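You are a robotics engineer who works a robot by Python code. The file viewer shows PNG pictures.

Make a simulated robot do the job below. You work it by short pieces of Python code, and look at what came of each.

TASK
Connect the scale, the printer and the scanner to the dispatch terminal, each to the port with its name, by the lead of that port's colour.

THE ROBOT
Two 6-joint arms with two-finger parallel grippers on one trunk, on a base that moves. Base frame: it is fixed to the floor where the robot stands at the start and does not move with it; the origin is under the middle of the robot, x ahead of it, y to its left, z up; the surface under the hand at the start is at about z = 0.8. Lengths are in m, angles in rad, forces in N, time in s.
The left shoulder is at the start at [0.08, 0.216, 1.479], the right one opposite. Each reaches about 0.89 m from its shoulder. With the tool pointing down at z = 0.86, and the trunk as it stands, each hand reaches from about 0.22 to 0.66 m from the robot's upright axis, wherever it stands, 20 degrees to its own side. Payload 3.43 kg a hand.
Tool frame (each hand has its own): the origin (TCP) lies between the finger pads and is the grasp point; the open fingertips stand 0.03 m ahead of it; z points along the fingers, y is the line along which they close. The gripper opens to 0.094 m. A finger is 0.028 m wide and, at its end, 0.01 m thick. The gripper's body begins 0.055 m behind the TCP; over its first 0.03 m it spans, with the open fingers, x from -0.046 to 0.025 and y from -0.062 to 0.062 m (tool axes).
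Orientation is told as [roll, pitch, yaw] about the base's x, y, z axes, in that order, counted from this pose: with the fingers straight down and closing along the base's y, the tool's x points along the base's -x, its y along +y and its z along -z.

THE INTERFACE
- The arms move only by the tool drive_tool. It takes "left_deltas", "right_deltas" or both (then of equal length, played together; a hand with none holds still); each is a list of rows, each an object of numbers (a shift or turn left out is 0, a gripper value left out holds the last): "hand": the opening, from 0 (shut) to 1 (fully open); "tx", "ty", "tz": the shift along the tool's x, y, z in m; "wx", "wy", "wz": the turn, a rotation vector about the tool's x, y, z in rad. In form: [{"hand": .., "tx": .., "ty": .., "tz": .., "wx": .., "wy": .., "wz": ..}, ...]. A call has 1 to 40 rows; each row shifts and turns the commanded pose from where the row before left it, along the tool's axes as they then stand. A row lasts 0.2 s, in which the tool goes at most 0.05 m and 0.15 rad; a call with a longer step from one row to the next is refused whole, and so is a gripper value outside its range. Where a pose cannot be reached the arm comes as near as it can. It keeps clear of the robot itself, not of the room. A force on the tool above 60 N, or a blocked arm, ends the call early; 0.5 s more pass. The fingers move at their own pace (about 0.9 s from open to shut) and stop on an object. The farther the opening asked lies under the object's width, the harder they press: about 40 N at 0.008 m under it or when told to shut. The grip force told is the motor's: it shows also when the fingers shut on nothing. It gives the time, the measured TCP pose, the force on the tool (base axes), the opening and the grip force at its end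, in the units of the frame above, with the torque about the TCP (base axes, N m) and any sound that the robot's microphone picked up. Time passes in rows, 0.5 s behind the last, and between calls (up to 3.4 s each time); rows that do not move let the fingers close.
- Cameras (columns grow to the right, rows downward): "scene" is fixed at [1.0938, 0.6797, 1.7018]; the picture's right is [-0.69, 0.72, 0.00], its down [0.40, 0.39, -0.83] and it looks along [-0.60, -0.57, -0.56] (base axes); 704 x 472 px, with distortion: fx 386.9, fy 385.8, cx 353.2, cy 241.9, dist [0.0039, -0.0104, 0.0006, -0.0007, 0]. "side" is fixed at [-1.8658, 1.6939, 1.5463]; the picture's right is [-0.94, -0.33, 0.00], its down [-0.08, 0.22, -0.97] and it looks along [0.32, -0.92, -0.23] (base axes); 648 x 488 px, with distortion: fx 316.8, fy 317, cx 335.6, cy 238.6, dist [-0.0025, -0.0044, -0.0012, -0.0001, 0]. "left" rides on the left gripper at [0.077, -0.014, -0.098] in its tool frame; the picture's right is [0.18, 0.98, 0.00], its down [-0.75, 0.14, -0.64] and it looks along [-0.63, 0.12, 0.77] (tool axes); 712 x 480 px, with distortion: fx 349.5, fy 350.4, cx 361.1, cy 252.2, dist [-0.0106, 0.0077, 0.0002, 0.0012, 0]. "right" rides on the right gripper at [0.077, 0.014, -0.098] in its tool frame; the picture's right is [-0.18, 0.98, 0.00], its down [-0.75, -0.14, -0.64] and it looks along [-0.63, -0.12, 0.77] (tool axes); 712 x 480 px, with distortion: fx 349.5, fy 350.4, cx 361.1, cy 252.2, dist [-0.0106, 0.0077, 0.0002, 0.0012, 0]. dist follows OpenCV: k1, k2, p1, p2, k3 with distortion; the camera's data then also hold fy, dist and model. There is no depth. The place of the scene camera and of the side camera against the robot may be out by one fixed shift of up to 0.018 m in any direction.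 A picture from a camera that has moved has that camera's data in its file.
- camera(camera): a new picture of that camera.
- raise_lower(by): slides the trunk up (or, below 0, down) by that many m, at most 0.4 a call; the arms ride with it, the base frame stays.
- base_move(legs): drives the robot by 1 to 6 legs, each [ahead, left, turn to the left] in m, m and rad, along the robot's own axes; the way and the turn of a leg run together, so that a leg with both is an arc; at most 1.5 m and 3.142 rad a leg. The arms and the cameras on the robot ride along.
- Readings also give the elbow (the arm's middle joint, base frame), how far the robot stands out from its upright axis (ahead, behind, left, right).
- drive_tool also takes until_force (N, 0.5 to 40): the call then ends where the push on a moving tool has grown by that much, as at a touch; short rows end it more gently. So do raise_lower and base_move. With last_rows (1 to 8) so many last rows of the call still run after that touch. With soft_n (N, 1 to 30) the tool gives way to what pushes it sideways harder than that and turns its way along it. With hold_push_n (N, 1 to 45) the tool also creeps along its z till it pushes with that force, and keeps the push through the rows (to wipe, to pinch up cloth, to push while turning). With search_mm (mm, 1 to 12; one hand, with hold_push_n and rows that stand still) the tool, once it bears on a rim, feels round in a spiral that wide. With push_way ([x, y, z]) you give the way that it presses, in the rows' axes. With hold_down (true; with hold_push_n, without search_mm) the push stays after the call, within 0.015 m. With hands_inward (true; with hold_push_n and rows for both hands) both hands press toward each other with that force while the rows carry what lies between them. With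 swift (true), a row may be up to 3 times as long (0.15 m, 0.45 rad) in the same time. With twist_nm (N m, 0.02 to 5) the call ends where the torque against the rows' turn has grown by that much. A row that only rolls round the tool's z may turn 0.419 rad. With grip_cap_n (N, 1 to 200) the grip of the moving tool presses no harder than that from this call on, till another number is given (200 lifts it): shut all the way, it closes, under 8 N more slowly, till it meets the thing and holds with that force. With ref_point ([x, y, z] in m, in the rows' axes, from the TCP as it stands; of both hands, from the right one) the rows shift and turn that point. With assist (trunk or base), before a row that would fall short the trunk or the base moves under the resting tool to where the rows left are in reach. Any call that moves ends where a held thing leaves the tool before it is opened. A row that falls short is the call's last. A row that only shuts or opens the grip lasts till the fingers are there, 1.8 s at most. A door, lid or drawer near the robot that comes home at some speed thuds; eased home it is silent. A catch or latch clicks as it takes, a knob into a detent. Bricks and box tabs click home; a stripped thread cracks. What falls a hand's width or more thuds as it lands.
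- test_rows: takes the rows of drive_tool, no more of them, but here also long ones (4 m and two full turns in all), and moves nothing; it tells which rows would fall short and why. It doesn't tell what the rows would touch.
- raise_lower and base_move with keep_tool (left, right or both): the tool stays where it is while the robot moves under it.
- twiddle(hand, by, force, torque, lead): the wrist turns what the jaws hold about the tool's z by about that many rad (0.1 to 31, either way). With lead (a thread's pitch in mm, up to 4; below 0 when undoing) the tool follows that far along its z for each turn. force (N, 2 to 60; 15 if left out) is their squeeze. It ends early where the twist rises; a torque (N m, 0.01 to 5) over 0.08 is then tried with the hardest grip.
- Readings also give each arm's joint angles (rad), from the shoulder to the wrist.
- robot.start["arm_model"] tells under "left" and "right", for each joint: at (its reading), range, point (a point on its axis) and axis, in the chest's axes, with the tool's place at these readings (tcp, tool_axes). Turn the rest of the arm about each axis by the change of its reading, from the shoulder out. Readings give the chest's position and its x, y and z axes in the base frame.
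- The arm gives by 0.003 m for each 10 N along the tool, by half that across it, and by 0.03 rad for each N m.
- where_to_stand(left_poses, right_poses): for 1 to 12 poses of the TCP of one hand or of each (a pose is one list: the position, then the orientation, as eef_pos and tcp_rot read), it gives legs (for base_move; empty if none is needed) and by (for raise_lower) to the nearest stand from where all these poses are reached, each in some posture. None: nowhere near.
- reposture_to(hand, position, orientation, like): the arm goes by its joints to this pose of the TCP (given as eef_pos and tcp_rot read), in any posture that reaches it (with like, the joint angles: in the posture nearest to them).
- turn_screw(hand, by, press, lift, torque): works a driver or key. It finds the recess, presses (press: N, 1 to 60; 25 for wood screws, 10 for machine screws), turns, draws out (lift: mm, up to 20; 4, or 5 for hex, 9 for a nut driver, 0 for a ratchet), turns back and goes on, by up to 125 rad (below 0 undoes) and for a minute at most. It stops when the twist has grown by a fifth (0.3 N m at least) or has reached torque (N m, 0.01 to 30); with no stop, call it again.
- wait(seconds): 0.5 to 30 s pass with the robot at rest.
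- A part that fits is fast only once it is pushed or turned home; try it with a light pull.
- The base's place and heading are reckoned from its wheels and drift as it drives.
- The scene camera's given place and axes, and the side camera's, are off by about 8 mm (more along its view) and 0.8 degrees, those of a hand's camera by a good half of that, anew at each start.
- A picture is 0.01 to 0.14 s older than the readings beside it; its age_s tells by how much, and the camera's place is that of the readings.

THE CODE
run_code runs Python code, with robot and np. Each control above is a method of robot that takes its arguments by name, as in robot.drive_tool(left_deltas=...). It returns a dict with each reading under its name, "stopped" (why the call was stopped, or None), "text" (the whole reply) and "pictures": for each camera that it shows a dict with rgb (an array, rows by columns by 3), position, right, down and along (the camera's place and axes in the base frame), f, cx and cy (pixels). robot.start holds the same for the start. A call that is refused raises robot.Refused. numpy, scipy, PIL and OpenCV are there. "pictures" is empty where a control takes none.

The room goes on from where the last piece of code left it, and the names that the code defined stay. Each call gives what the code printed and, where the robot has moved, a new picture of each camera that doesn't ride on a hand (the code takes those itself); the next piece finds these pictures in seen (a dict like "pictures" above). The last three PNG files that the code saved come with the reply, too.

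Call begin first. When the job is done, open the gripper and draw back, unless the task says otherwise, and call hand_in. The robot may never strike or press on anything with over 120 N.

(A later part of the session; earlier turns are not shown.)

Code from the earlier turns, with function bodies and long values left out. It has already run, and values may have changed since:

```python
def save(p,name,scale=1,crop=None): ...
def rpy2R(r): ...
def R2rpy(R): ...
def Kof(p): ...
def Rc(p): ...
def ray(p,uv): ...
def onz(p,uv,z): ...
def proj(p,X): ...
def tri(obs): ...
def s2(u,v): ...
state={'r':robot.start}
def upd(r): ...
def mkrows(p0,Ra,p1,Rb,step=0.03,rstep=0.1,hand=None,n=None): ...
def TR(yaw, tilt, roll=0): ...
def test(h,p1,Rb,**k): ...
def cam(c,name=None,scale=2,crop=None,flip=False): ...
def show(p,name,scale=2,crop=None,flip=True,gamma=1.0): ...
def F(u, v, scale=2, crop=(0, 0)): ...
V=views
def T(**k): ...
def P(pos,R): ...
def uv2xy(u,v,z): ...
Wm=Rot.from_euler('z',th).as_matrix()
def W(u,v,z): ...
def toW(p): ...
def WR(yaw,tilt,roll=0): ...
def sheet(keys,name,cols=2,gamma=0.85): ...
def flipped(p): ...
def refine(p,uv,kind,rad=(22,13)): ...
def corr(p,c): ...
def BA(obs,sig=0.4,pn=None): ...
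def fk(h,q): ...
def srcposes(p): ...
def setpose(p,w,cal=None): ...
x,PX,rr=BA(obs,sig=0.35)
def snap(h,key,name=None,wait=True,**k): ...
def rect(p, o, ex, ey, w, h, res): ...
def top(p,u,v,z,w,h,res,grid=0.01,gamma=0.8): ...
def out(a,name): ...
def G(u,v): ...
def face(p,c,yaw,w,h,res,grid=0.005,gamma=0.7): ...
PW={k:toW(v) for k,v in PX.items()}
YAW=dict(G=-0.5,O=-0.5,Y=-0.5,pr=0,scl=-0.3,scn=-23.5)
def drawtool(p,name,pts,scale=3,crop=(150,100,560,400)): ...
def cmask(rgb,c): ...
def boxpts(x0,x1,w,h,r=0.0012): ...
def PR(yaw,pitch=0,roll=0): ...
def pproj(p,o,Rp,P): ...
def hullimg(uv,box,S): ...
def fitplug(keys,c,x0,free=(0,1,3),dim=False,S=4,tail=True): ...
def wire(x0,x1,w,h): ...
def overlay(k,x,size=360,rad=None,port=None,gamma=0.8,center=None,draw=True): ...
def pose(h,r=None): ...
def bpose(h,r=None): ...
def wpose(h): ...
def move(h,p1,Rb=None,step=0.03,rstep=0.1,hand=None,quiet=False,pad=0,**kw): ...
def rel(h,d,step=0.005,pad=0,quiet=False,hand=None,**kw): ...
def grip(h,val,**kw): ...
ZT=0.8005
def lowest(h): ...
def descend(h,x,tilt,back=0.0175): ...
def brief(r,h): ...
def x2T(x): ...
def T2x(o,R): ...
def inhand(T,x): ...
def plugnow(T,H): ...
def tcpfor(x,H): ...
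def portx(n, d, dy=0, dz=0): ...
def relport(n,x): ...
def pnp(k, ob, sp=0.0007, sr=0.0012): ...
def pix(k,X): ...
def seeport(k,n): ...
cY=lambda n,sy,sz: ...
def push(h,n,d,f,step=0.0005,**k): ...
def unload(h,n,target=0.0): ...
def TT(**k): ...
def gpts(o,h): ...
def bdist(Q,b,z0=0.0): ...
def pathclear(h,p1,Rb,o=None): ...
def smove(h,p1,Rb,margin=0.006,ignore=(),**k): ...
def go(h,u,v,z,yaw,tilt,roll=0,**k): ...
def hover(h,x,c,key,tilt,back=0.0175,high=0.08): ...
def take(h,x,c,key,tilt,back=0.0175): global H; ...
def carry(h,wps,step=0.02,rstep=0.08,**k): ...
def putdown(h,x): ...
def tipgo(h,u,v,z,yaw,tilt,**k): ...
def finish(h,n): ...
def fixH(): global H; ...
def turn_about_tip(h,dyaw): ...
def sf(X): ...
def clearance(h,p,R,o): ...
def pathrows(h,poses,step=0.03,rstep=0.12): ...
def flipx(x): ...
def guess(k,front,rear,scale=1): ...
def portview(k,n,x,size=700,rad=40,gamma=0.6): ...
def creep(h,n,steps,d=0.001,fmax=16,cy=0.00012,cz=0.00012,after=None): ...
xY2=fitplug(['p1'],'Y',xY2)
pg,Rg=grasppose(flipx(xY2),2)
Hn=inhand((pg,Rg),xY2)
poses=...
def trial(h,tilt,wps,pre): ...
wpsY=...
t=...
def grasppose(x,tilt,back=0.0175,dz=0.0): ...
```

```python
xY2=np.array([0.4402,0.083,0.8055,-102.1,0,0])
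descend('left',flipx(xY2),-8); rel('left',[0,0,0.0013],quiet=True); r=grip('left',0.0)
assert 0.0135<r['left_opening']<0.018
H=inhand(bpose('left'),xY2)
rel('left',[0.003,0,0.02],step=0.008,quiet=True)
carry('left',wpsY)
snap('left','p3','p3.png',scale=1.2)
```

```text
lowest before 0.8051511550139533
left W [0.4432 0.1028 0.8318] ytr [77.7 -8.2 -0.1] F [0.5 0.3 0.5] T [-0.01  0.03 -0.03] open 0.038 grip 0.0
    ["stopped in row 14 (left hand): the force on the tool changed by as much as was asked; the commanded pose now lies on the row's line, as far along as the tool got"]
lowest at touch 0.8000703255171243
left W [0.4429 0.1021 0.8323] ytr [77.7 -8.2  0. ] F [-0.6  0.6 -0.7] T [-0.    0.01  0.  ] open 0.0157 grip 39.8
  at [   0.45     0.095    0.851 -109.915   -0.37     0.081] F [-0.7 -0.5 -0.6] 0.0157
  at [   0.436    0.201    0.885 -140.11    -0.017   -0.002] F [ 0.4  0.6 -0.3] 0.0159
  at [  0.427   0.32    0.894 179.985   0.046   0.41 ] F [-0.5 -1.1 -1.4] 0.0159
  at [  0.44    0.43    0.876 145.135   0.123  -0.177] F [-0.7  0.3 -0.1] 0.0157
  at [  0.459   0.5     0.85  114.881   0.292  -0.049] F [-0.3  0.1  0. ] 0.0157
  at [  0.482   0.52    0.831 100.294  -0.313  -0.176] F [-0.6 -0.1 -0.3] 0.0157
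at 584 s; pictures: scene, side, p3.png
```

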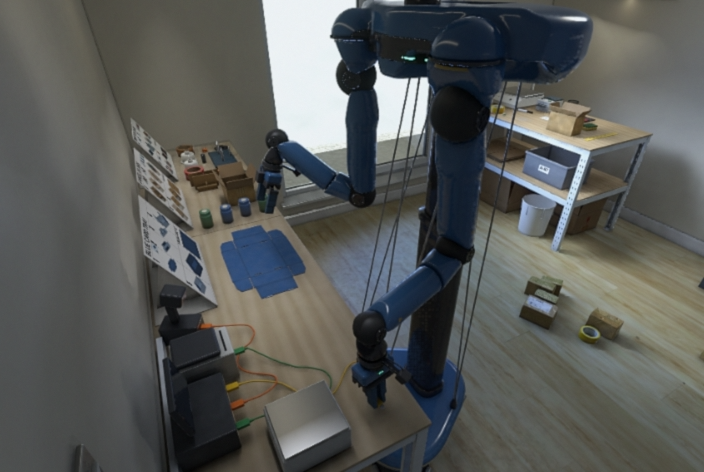

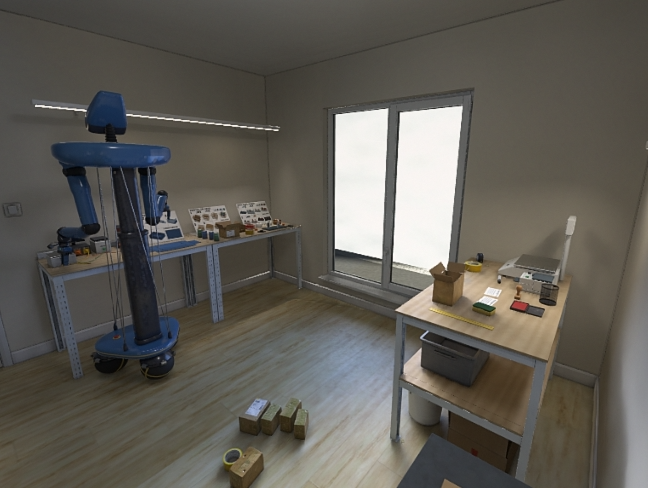

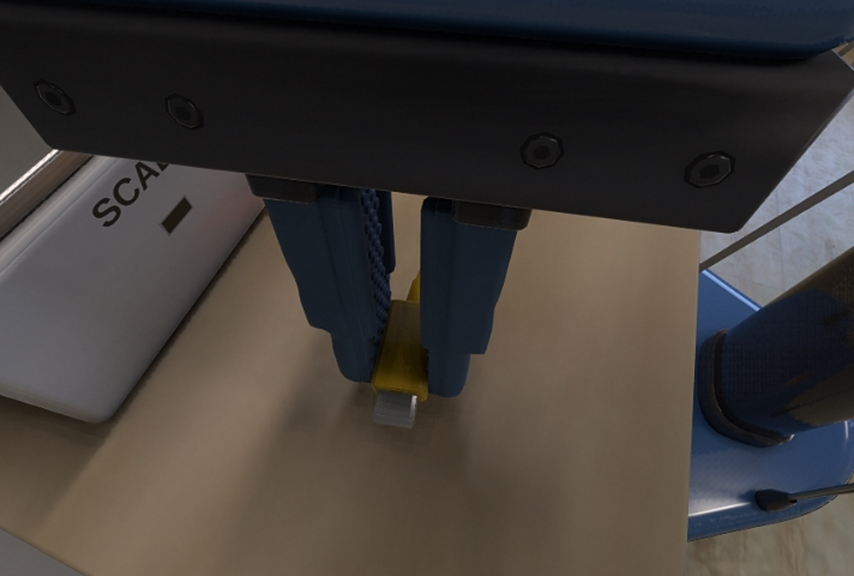

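```python
putdown('left',(0.48,0.515,100))
snap('left','p4')
go('left',0.48,0.48,0.96,5,12,rstep=0.13,hand=0.9)
go('left',0.49,0.49,0.90,0,20)
snap('left','p5')
go('left',0.50,0.44,0.90,35,15)
snap('left','p6')
go('left',0.48,0.45,0.92,85,10)
snap('left','p7')
sheet(['p4','p5','p6','p7'],'s1.png')
```

```text
left W [0.4851 0.4953 0.832 ] ytr [-80.4  -8.2  -0.2] F [0.1 0.4 1.2] T [-0.03 -0.01 -0.01] open 0.0156 grip 40.0
    ["stopped in row 10 (left hand): the force on the tool changed by as much as was asked; the commanded pose now lies on the row's line, as far along as the tool got"]
left W [0.4847 0.4953 0.8322] ytr [-80.3  -8.2  -0.3] F [-0.1 -0.1  0. ] T [-0.    0.01  0.01] open 0.0376 grip 0.1
left W [0.4799 0.482  0.9474] ytr [-7.3  9.5  2.2] F [-1.1  0.2 -0.4] T [ 0.02 -0.02 -0.02] open 0.0845 grip 0.1
    ["left hand out of reach, approached as far as the arm can: row 11 (row 11: the arm would meet the robot's body; short by 0.005 m and 0.087 rad)"]
left W [0.4802 0.4821 0.9473] ytr [-7.4  9.5  2.2] F [0.4 0.8 0. ] T [-0.03 -0.01 -0.02] open 0.0845 grip 0.0
    ["left hand out of reach, approached as far as the arm can: row 1 (row 1: the arm would meet the robot's body; short by 0.017 m and 0.07 rad)"]
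left W [0.4994 0.4391 0.9009] ytr [35.3 14.9 -0.2] F [ 0.4  0.1 -0.6] T [ 0.03  0.01 -0.01] open 0.0845 grip 0.1
left W [0.4804 0.4496 0.919 ] ytr [84.7 10.  -0. ] F [-0.1  0.9 -0.3] T [ 0.04 -0.04  0.01] open 0.0845 grip 0.0
at 599 s; pictures: scene, side, s1.png
```

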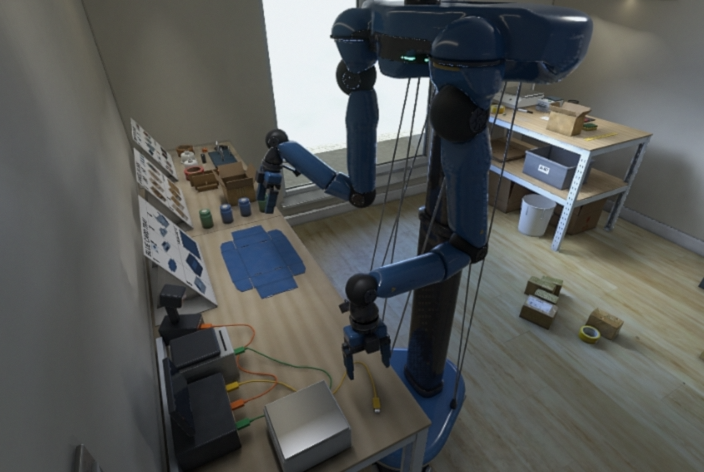

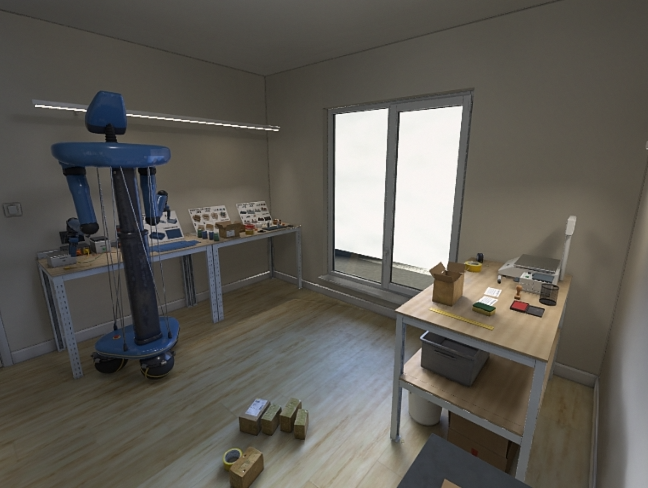

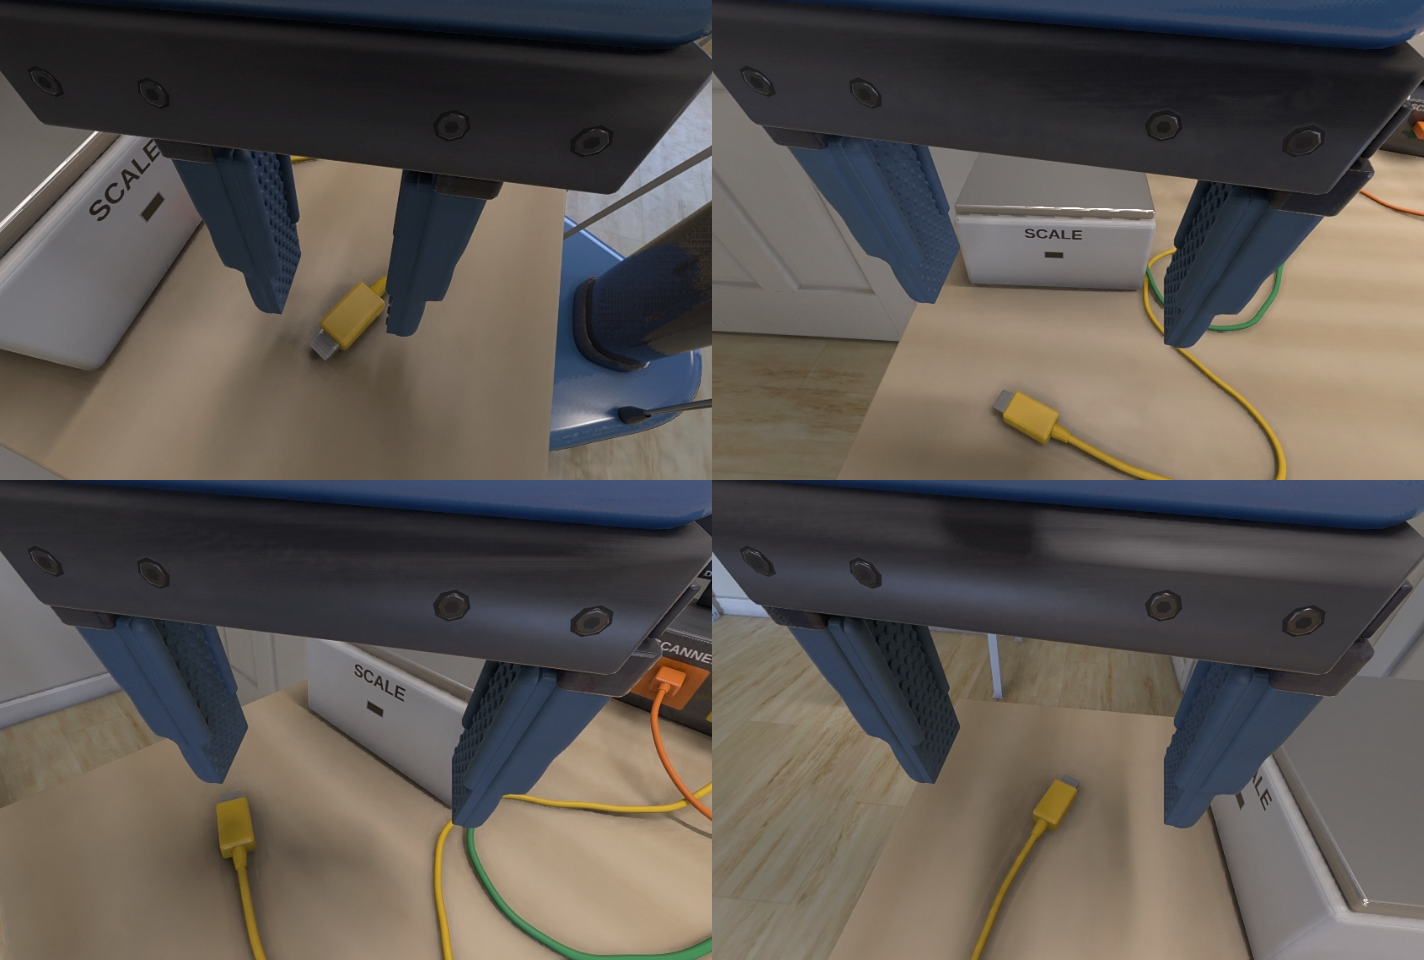

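```python
g=guess('p7',(1065-712,783-480),(1046-712,816-480)); xY2=fitplug(['p5','p6','p7'],'Y',g); print(xY2)
tiles=[]
o=[(V[k],G(*refine(V[k],uv,'scl',rad=(30,20)))) for k,uv in dict(p4=(152,206),p5=(341,255),p6=(374,229)).items()]
X,e=tri(o); print('scale port',toW(X),e,'first place',toW(PX['scl']))
PW['scl']=toW(X)
out(np.vstack([top(V['p5'],0.585,0.492,0.8005,0.18,0.04,0.00015),top(V['p6'],0.585,0.492,0.8005,0.18,0.04,0.00015)]),'g1.png')
for t in (6,10):
    pg,Rg=grasppose(xY2,t); Hn=inhand((pg,Rg),xY2)
    wps=[(0.50,0.52,0.84,55),(0.54,0.50,0.845,15),tuple(portx('scl',0.03)),tuple(portx('scl',-0.008))]
    print(t,robot.test_rows(left_deltas=pathrows('left',[grasppose(xY2,t,dz=0.05),(pg,Rg)]+[tcpfor(np.array(list(w)+[0]*(6-len(w))),Hn) for w in wps]))['text'])
```

```text
[ 0.4865  0.5104  0.8055 65.8485  0.      0.    ]
scale port [0.5821 0.4896 0.8401] [0.0002 0.0004 0.0002] first place [0.6019 0.4624 0.8403]
6 every row is in reach
10 every row is in reach
at 599 s; pictures: scene, side, g1.png
```

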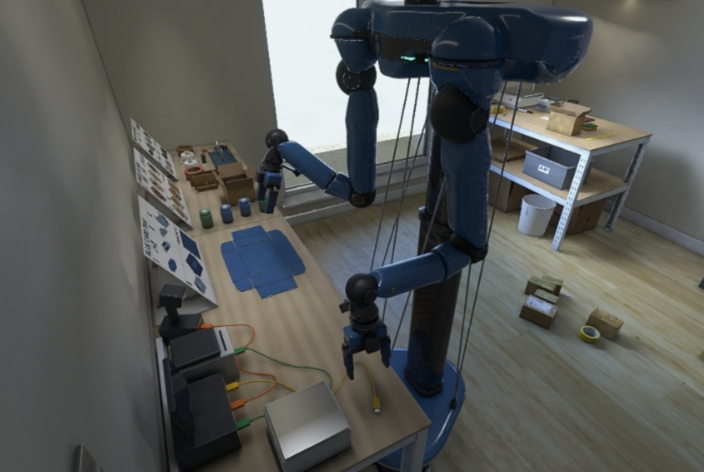

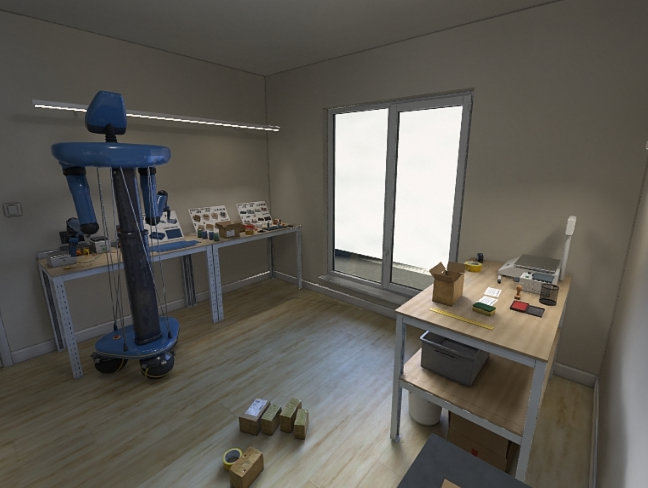

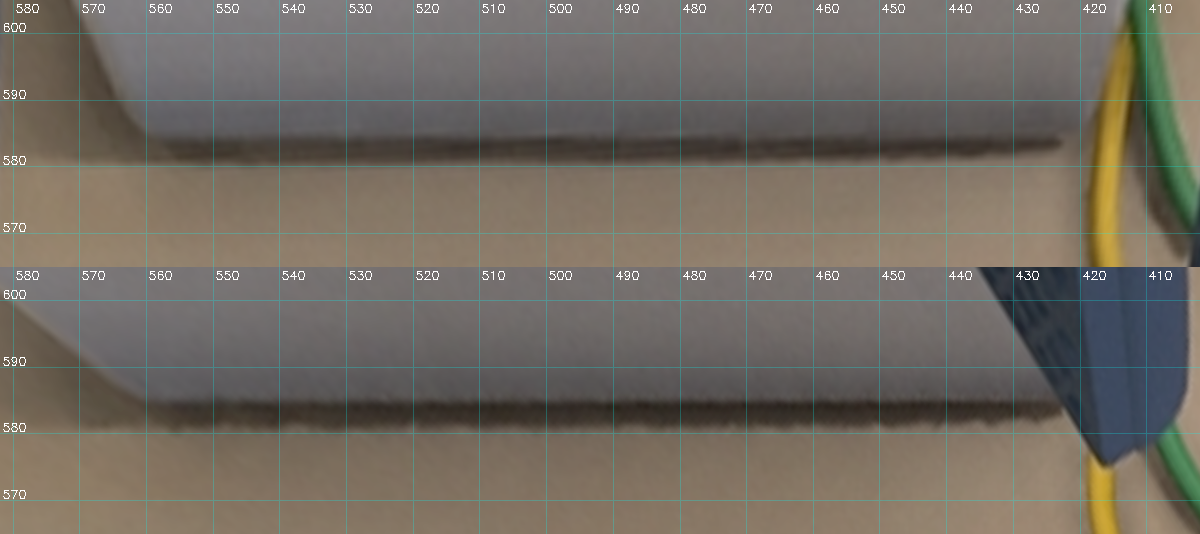

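```python
YAW['scl']=0.0
xY2=hover('left',xY2,'Y','q0',10,high=0.05)
x1=take('left',xY2,'Y','q1',10); fixH()
rel('left',[0,0,0.02],step=0.008,quiet=True)
carry('left',[(0.50,0.52,0.84,55),(0.54,0.50,0.845,15),tuple(portx('scl',0.03))])
r=smove('left',*tcpfor(portx('scl',0.014,dz=0.0007),H),step=0.005,until_force=3)
p=snap('left','q2','q2.png',scale=1.3); x4=plugnow(p['T'],H); print(relport('scl',x4))
out(portview('q2','scl',x4,gamma=0.8),'g1.png')
```

```text
plug [ 0.4865  0.5103  0.8055 65.7023  0.      0.    ]
lowest before 0.8039240417995893
left W [0.4773 0.488  0.8316] ytr [65.7 10.2 -0.2] F [-1.1  0.4  0.5] T [0.01 0.03 0.01] open 0.0372 grip 0.5
    ["stopped in row 13 (left hand): the force on the tool changed by as much as was asked; the commanded pose now lies on the row's line, as far along as the tool got"]
lowest at touch 0.7995523796578935
left W [0.4776 0.4882 0.8324] ytr [65.7 10.2 -0.3] F [ 0.4 -0.5 -0.7] T [0.03 0.01 0.  ] open 0.0158 grip 39.8
in hand [-0.0194 -0.0003  0.0309] [ 0.4881  0.5103  0.8055 65.7407  0.      0.    ]
  at [ 0.5    0.52   0.841 55.359 -0.099  0.315] F [-0.6 -1.  -0.4] 0.0158
  at [ 0.54   0.499  0.845 14.886  0.206 -0.293] F [ 0.   0.8 -1. ] 0.0156
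  at [ 0.552  0.489  0.84  -0.311 -0.094 -0.04 ] F [ 0.1 -0.2  0.4] 0.0156
left W [0.5446 0.4891 0.8683] ytr [ 0.2 10.2  0.1] F [ 0.4 -0.4  0.6] T [-0.01  0.02 -0.01] open 0.0156 grip 39.9
(array([-4.39, -0.09,  0.21]), array([ 0.24, -0.09,  0.02]))
at 617 s; pictures: scene, side, q2.png, g1.png
```

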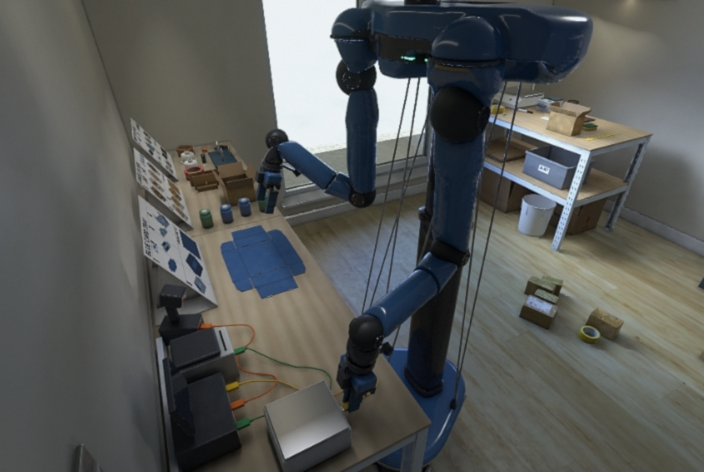

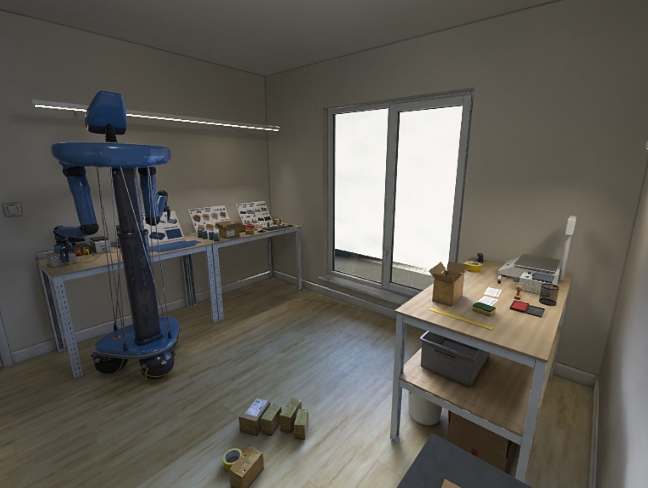

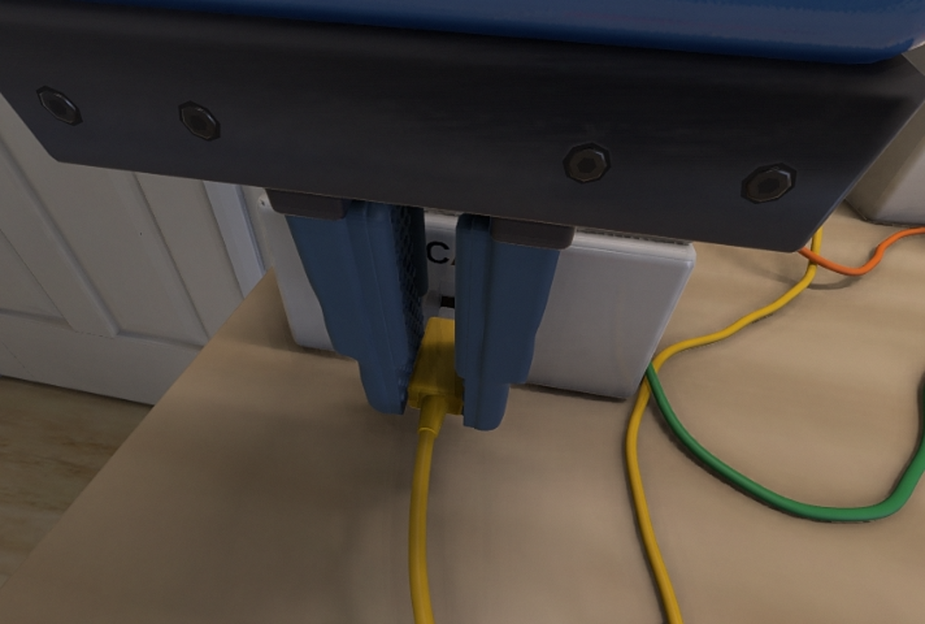

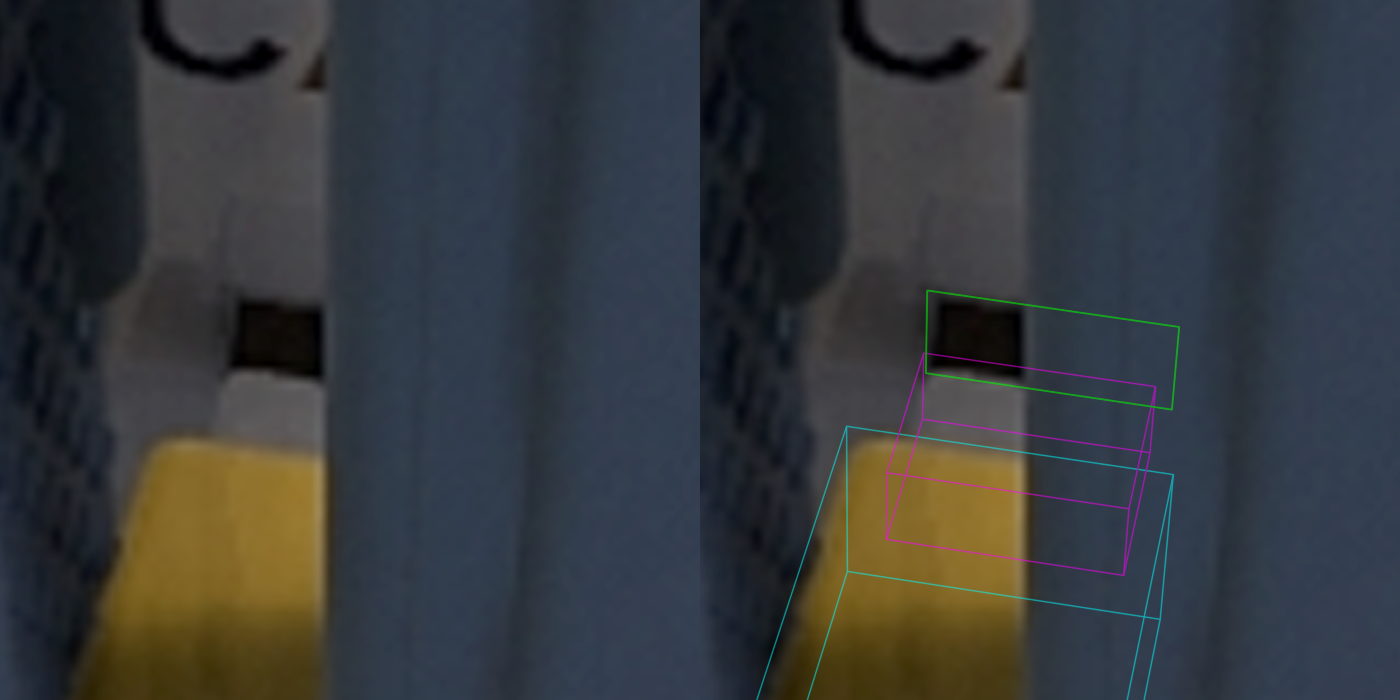

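```python
rel('left',[0,-0.0003,0],pad=1,quiet=True)
r=push('left','scl',0.010,2.5)
p=snap('left','q3'); out(portview('q3','scl',plugnow(p['T'],H),gamma=0.8),'g1.png')
```

```text
left W [0.5502 0.4896 0.8674] ytr [ 0.3 10.1  0. ] F [-0.5  0.2 -3. ] T [-0.    0.09 -0.02] open 0.0156 grip 40.5
    ["stopped in row 12 (left hand): the force on the tool changed by as much as was asked; the commanded pose now lies on the row's line, as far along as the tool got"]
   tip rel port (array([1.61, 0.38, 0.28]), array([ 0.27, -0.13,  0.03]))
at 621 s; pictures: scene, side, g1.png
```

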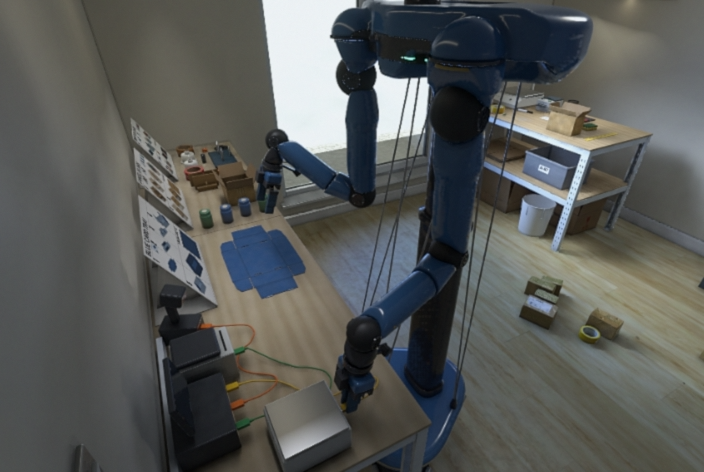

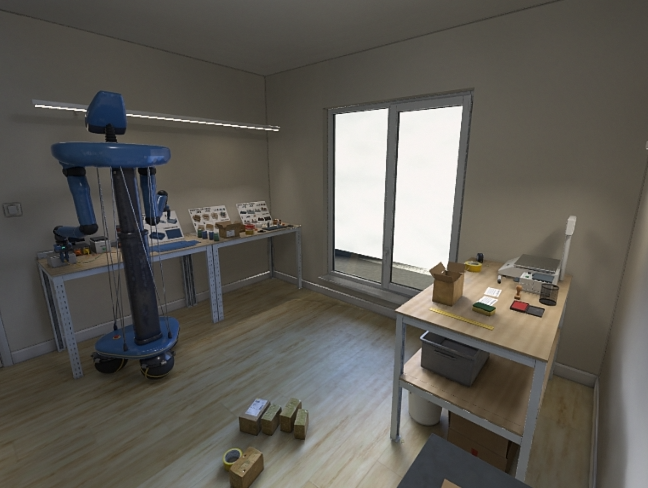

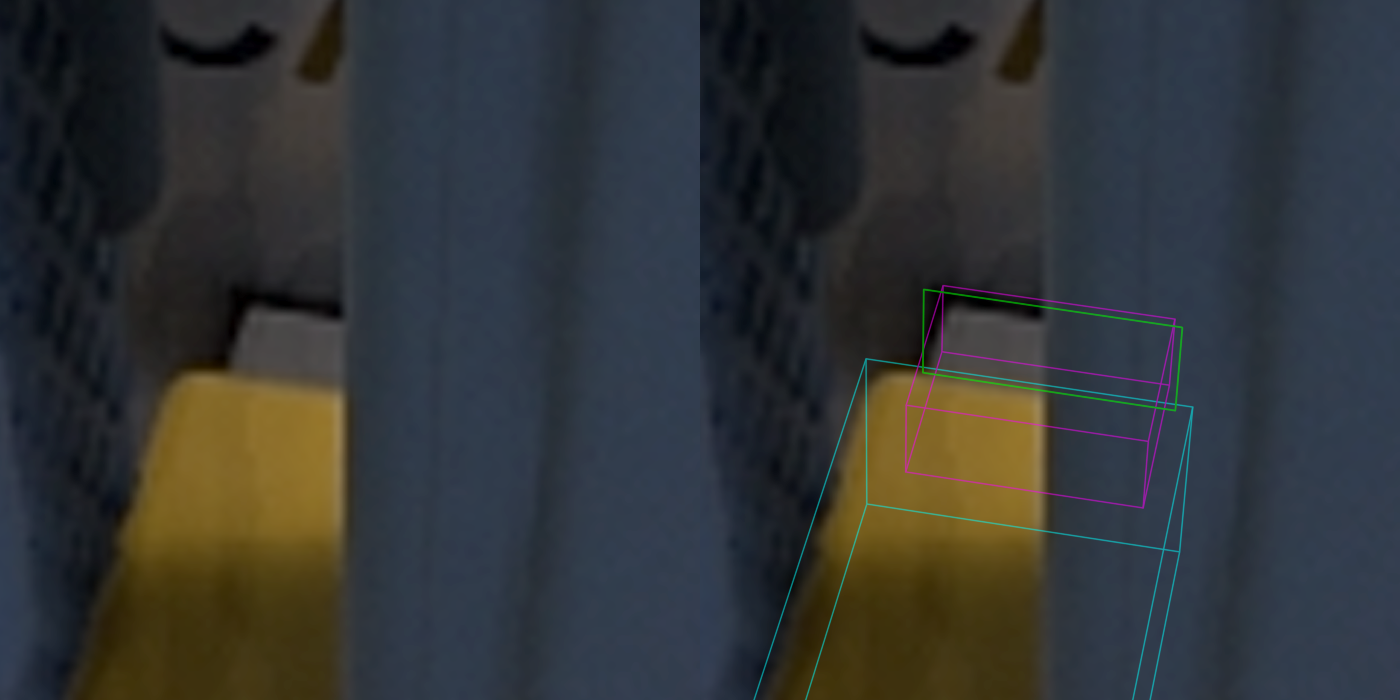

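```python
rel('left',[0,0,-0.0005],pad=1,quiet=True)
s=creep('left','scl',13,fmax=15,after=0)
p=snap('left','q4'); brief(state['r'],'left'); out(portview('q4','scl',plugnow(p['T'],H),gamma=0.8),'g1.png')
```

```text
0 [1.5 0.4 0.3] [ 0.2 -0.1  0. ] F [-0.3 -0.5 -1.9] []
1 [1.5 0.7 0.4] [ 0.3 -0.3  0. ] F [-2.1  0.8 -2.4] []
2 [1.6 0.6 0. ] [ 0.4 -0.3  0.1] F [-3.   0.9 -1.9] []
3 [2.7 0.7 0.8] [ 0.2 -0.2  0. ] F [-3.1 -1.3 -0.3] []
4 [2.3 0.6 0.2] [ 0.3 -0.4  0. ] F [-5.8  0.2 -0.3] []
5 [2.4 0.2 0.2] [ 0.3 -0.4  0. ] F [-5.5  0.3  1. ] []
6 [3.6 0.7 0.5] [ 0.3 -0.4  0. ] F [-6.4 -0.2  1. ] []
7 [4.1 0.9 0.9] [ 0.2 -0.5  0. ] F [-8.3  0.   1. ] []
8 [5.2 0.9 1.3] [ 0.3 -0.6  0. ] F [-9.6  1.8  1.5] []
9 [5.4 2.3 1.5] [ 0.5 -0.6  0.2] F [-9.8  1.9  1.8] []
10 [5.6 2.2 1.6] [ 0.5 -0.9  0.2] F [-11.3   3.   -0.2] []
11 [4.8 2.4 0.8] [ 0.4 -0.8  0. ] F [-11.7   1.    1.8] []
12 [8.  0.3 0.3] [ 0.3 -0.8  0. ] F [-8.7  0.9 -0.6] []
left W [0.5569 0.4895 0.8678] ytr [0.3 9.4 0. ] F [-9.1  1.7 -0.9] T [0.01 0.24 0.  ] open 0.0156 grip 40.1
at 633 s; pictures: scene, side, g1.png
```

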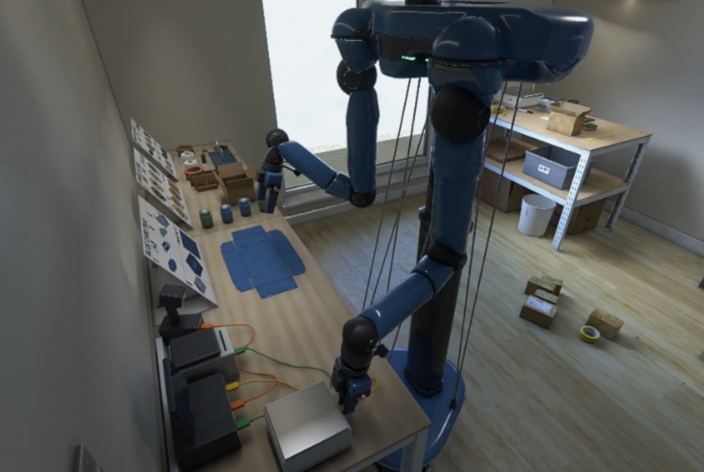

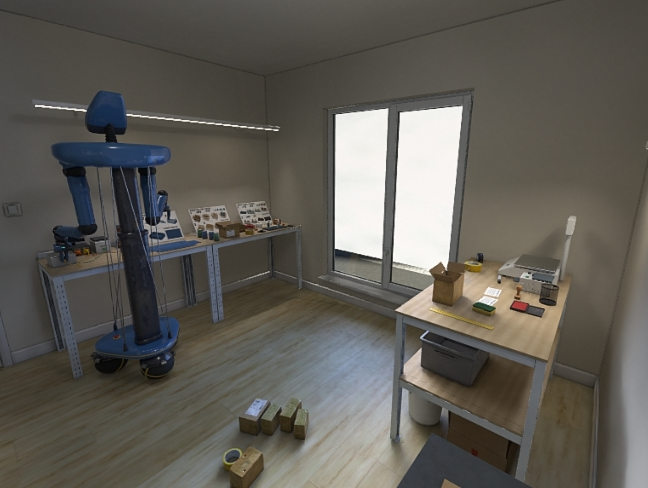

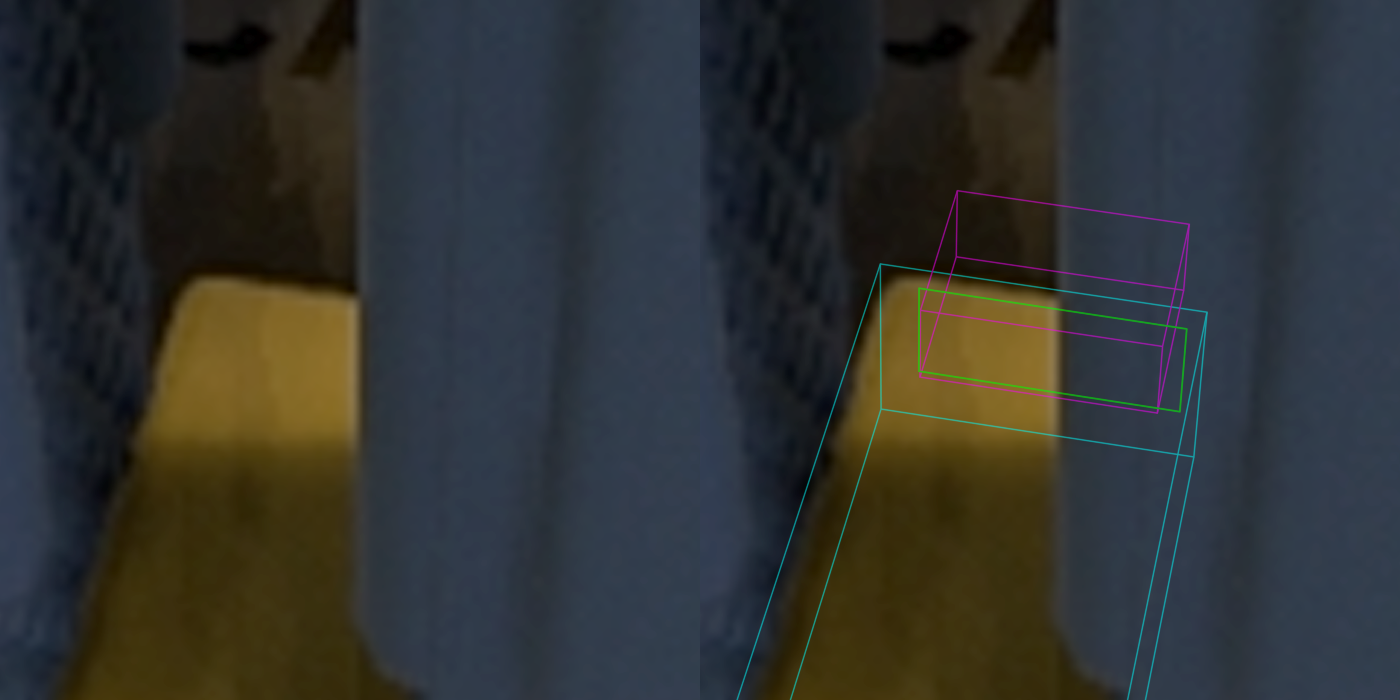

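```python
s=creep('left','scl',6,fmax=13)
p=snap('left','q5'); brief(state['r'],'left'); out(portview('q5','scl',plugnow(p['T'],H),gamma=0.8),'g1.png')
```

```text
0 [8.6 0.4 0.2] [ 0.3 -0.7 -0. ] F [-8.9 -0.4  2.1] ['heard: snap']
1 [ 8.4  0.8 -0.1] [ 0.4 -0.9  0.1] F [-11.4   2.5  -0.3] []
2 [8.5 1.1 0.6] [ 0.3 -1.   0. ] F [-12.    1.3  -0.2] []
3 [8.9 0.8 0.8] [ 0.2 -1.1 -0.1] F [-14.3   0.3   0.1] []
left W [0.558  0.4901 0.8685] ytr [ 0.2  9.1 -0.1] F [-14.1   0.2   0.4] T [-0.02  0.38 -0.06] open 0.0156 grip 40.6
at 637 s; pictures: scene, side, g1.png
```

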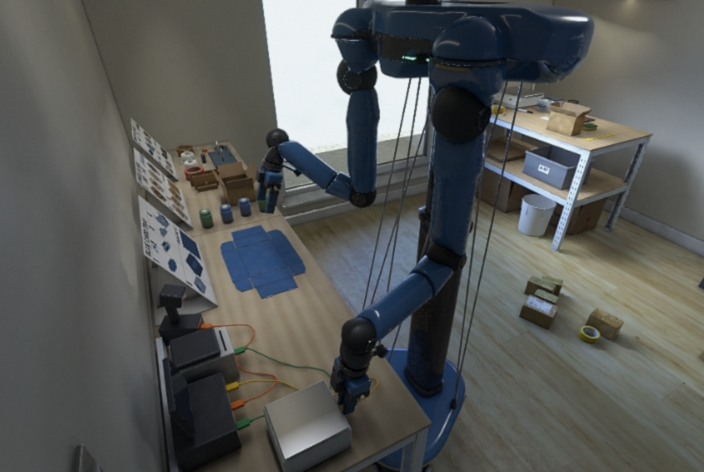

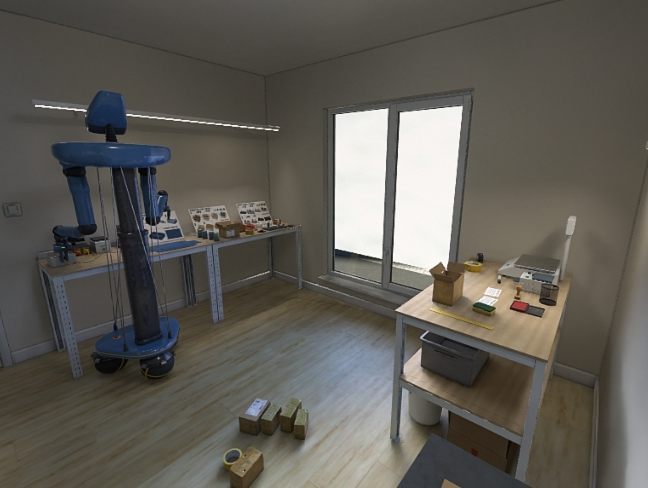

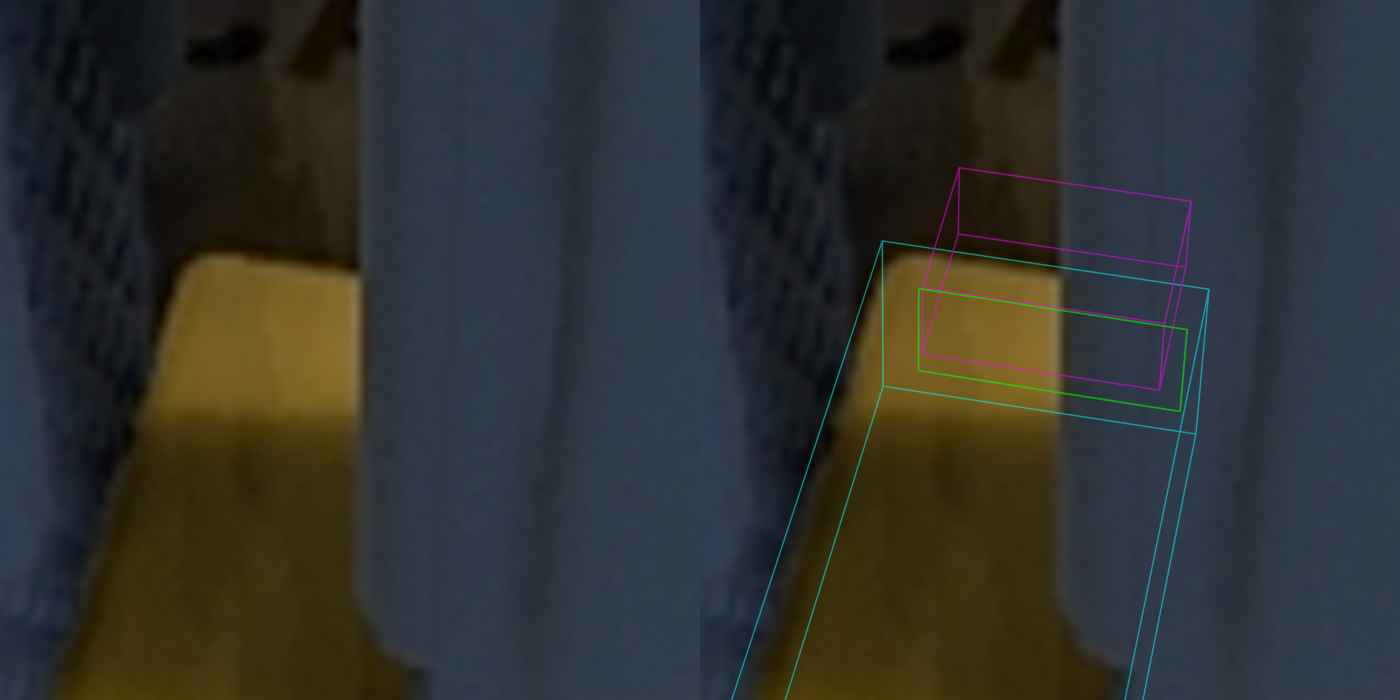

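```python
finish('left','scl')
rel('left',[-0.01,0,0.03],step=0.01,quiet=True)
go('left',0.54,0.47,0.94,40,8,hand=0.9,margin=0.004)
go('left',0.565,0.46,0.935,85,5)
snap('left','r0')
go('left',0.64,0.36,0.99,70,8)
go('left',0.775,0.35,0.965,85,3)
snap('left','r1')
go('left',0.72,0.25,1.0,0,12)
go('left',0.735,0.22,0.975,-85,5)
snap('left','r2')
go('left',0.72,0.14,0.99,-60,15)
go('left',0.755,0.125,0.975,-85,15)
snap('left','r3')
sheet(['r0','r1','r2','r3'],'s1.png',gamma=0.75)
def big(k,n,sz=440): return overlay(k,portx(n,0),sz,draw=False,gamma=0.65)
out(np.vstack([np.hstack([big('r1','G'),big('r1','O'),big('r1','Y')]),np.hstack([big('r0','scl'),big('r2','pr'),big('r3','scn')])]),'g1.png')
```

```text
unload [-14.9   0.4  -0.1] [8.93 0.75 0.82]
  unload [-9.1  0.4 -1.3] [8.35 1.17 0.61]
  unload [-2.4 -1.8 -4.9] [8.18 0.26 0.79]
  unload [-1.6 -1.4 -3. ] [8.44 0.18 1.14]
  unload [ 2.1 -2.2 -3.2] [9.33 0.93 0.44]
left W [0.5574 0.4909 0.8681] ytr [ 0.1 10.1  0.1] F [ 0.2  0.2 -0.2] T [ 0.02 -0.    0.01] open 0.0305 grip 0.0
left W [0.552  0.4903 0.8987] ytr [ 0.  10.1  0.1] F [-0.5  0.6 -0.4] T [0. 0. 0.] open 0.0305 grip 0.0
left W [0.5389 0.471  0.9387] ytr [40.1  8.   0.1] F [ 0.3 -0.4  0.8] T [-0.    0.01 -0.03] open 0.0844 grip 0.1
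left W [0.5657 0.4595 0.936 ] ytr [84.9  5.3 -0.1] F [ 0.3 -0.4 -0.8] T [-0.04 -0.   -0.01] open 0.0844 grip 0.2
left W [0.6405 0.3613 0.9901] ytr [70.2  7.7  0.1] F [-0.3 -0.2  0.7] T [-0.02 -0.02  0.  ] open 0.0844 grip 0.1
left W [0.7743 0.3487 0.9642] ytr [85.   3.1  0. ] F [0.4 0.  0.1] T [-0.01 -0.01  0.  ] open 0.0844 grip 0.0
left W [0.7189 0.2507 1.001 ] ytr [-0.2 11.8 -0. ] F [-1.2 -0.1  0.3] T [ 0.    0.02 -0.01] open 0.0844 grip 0.0
left W [0.7356 0.2206 0.974 ] ytr [-85.1   5.    0. ] F [-0.3  0.3  0.9] T [-0.01  0.03 -0.02] open 0.0844 grip 0.1
left W [0.7208 0.1394 0.9902] ytr [-60.   15.2   0.1] F [-0.2 -0.1  0.4] T [-0.03 -0.    0.02] open 0.0844 grip 0.0
left W [0.7561 0.1259 0.9743] ytr [-84.7  15.   -0.2] F [-0.3 -0.1 -0.5] T [-0.02  0.06  0.  ] open 0.0844 grip 0.1
at 666 s; pictures: scene, side, s1.png, g1.png
```

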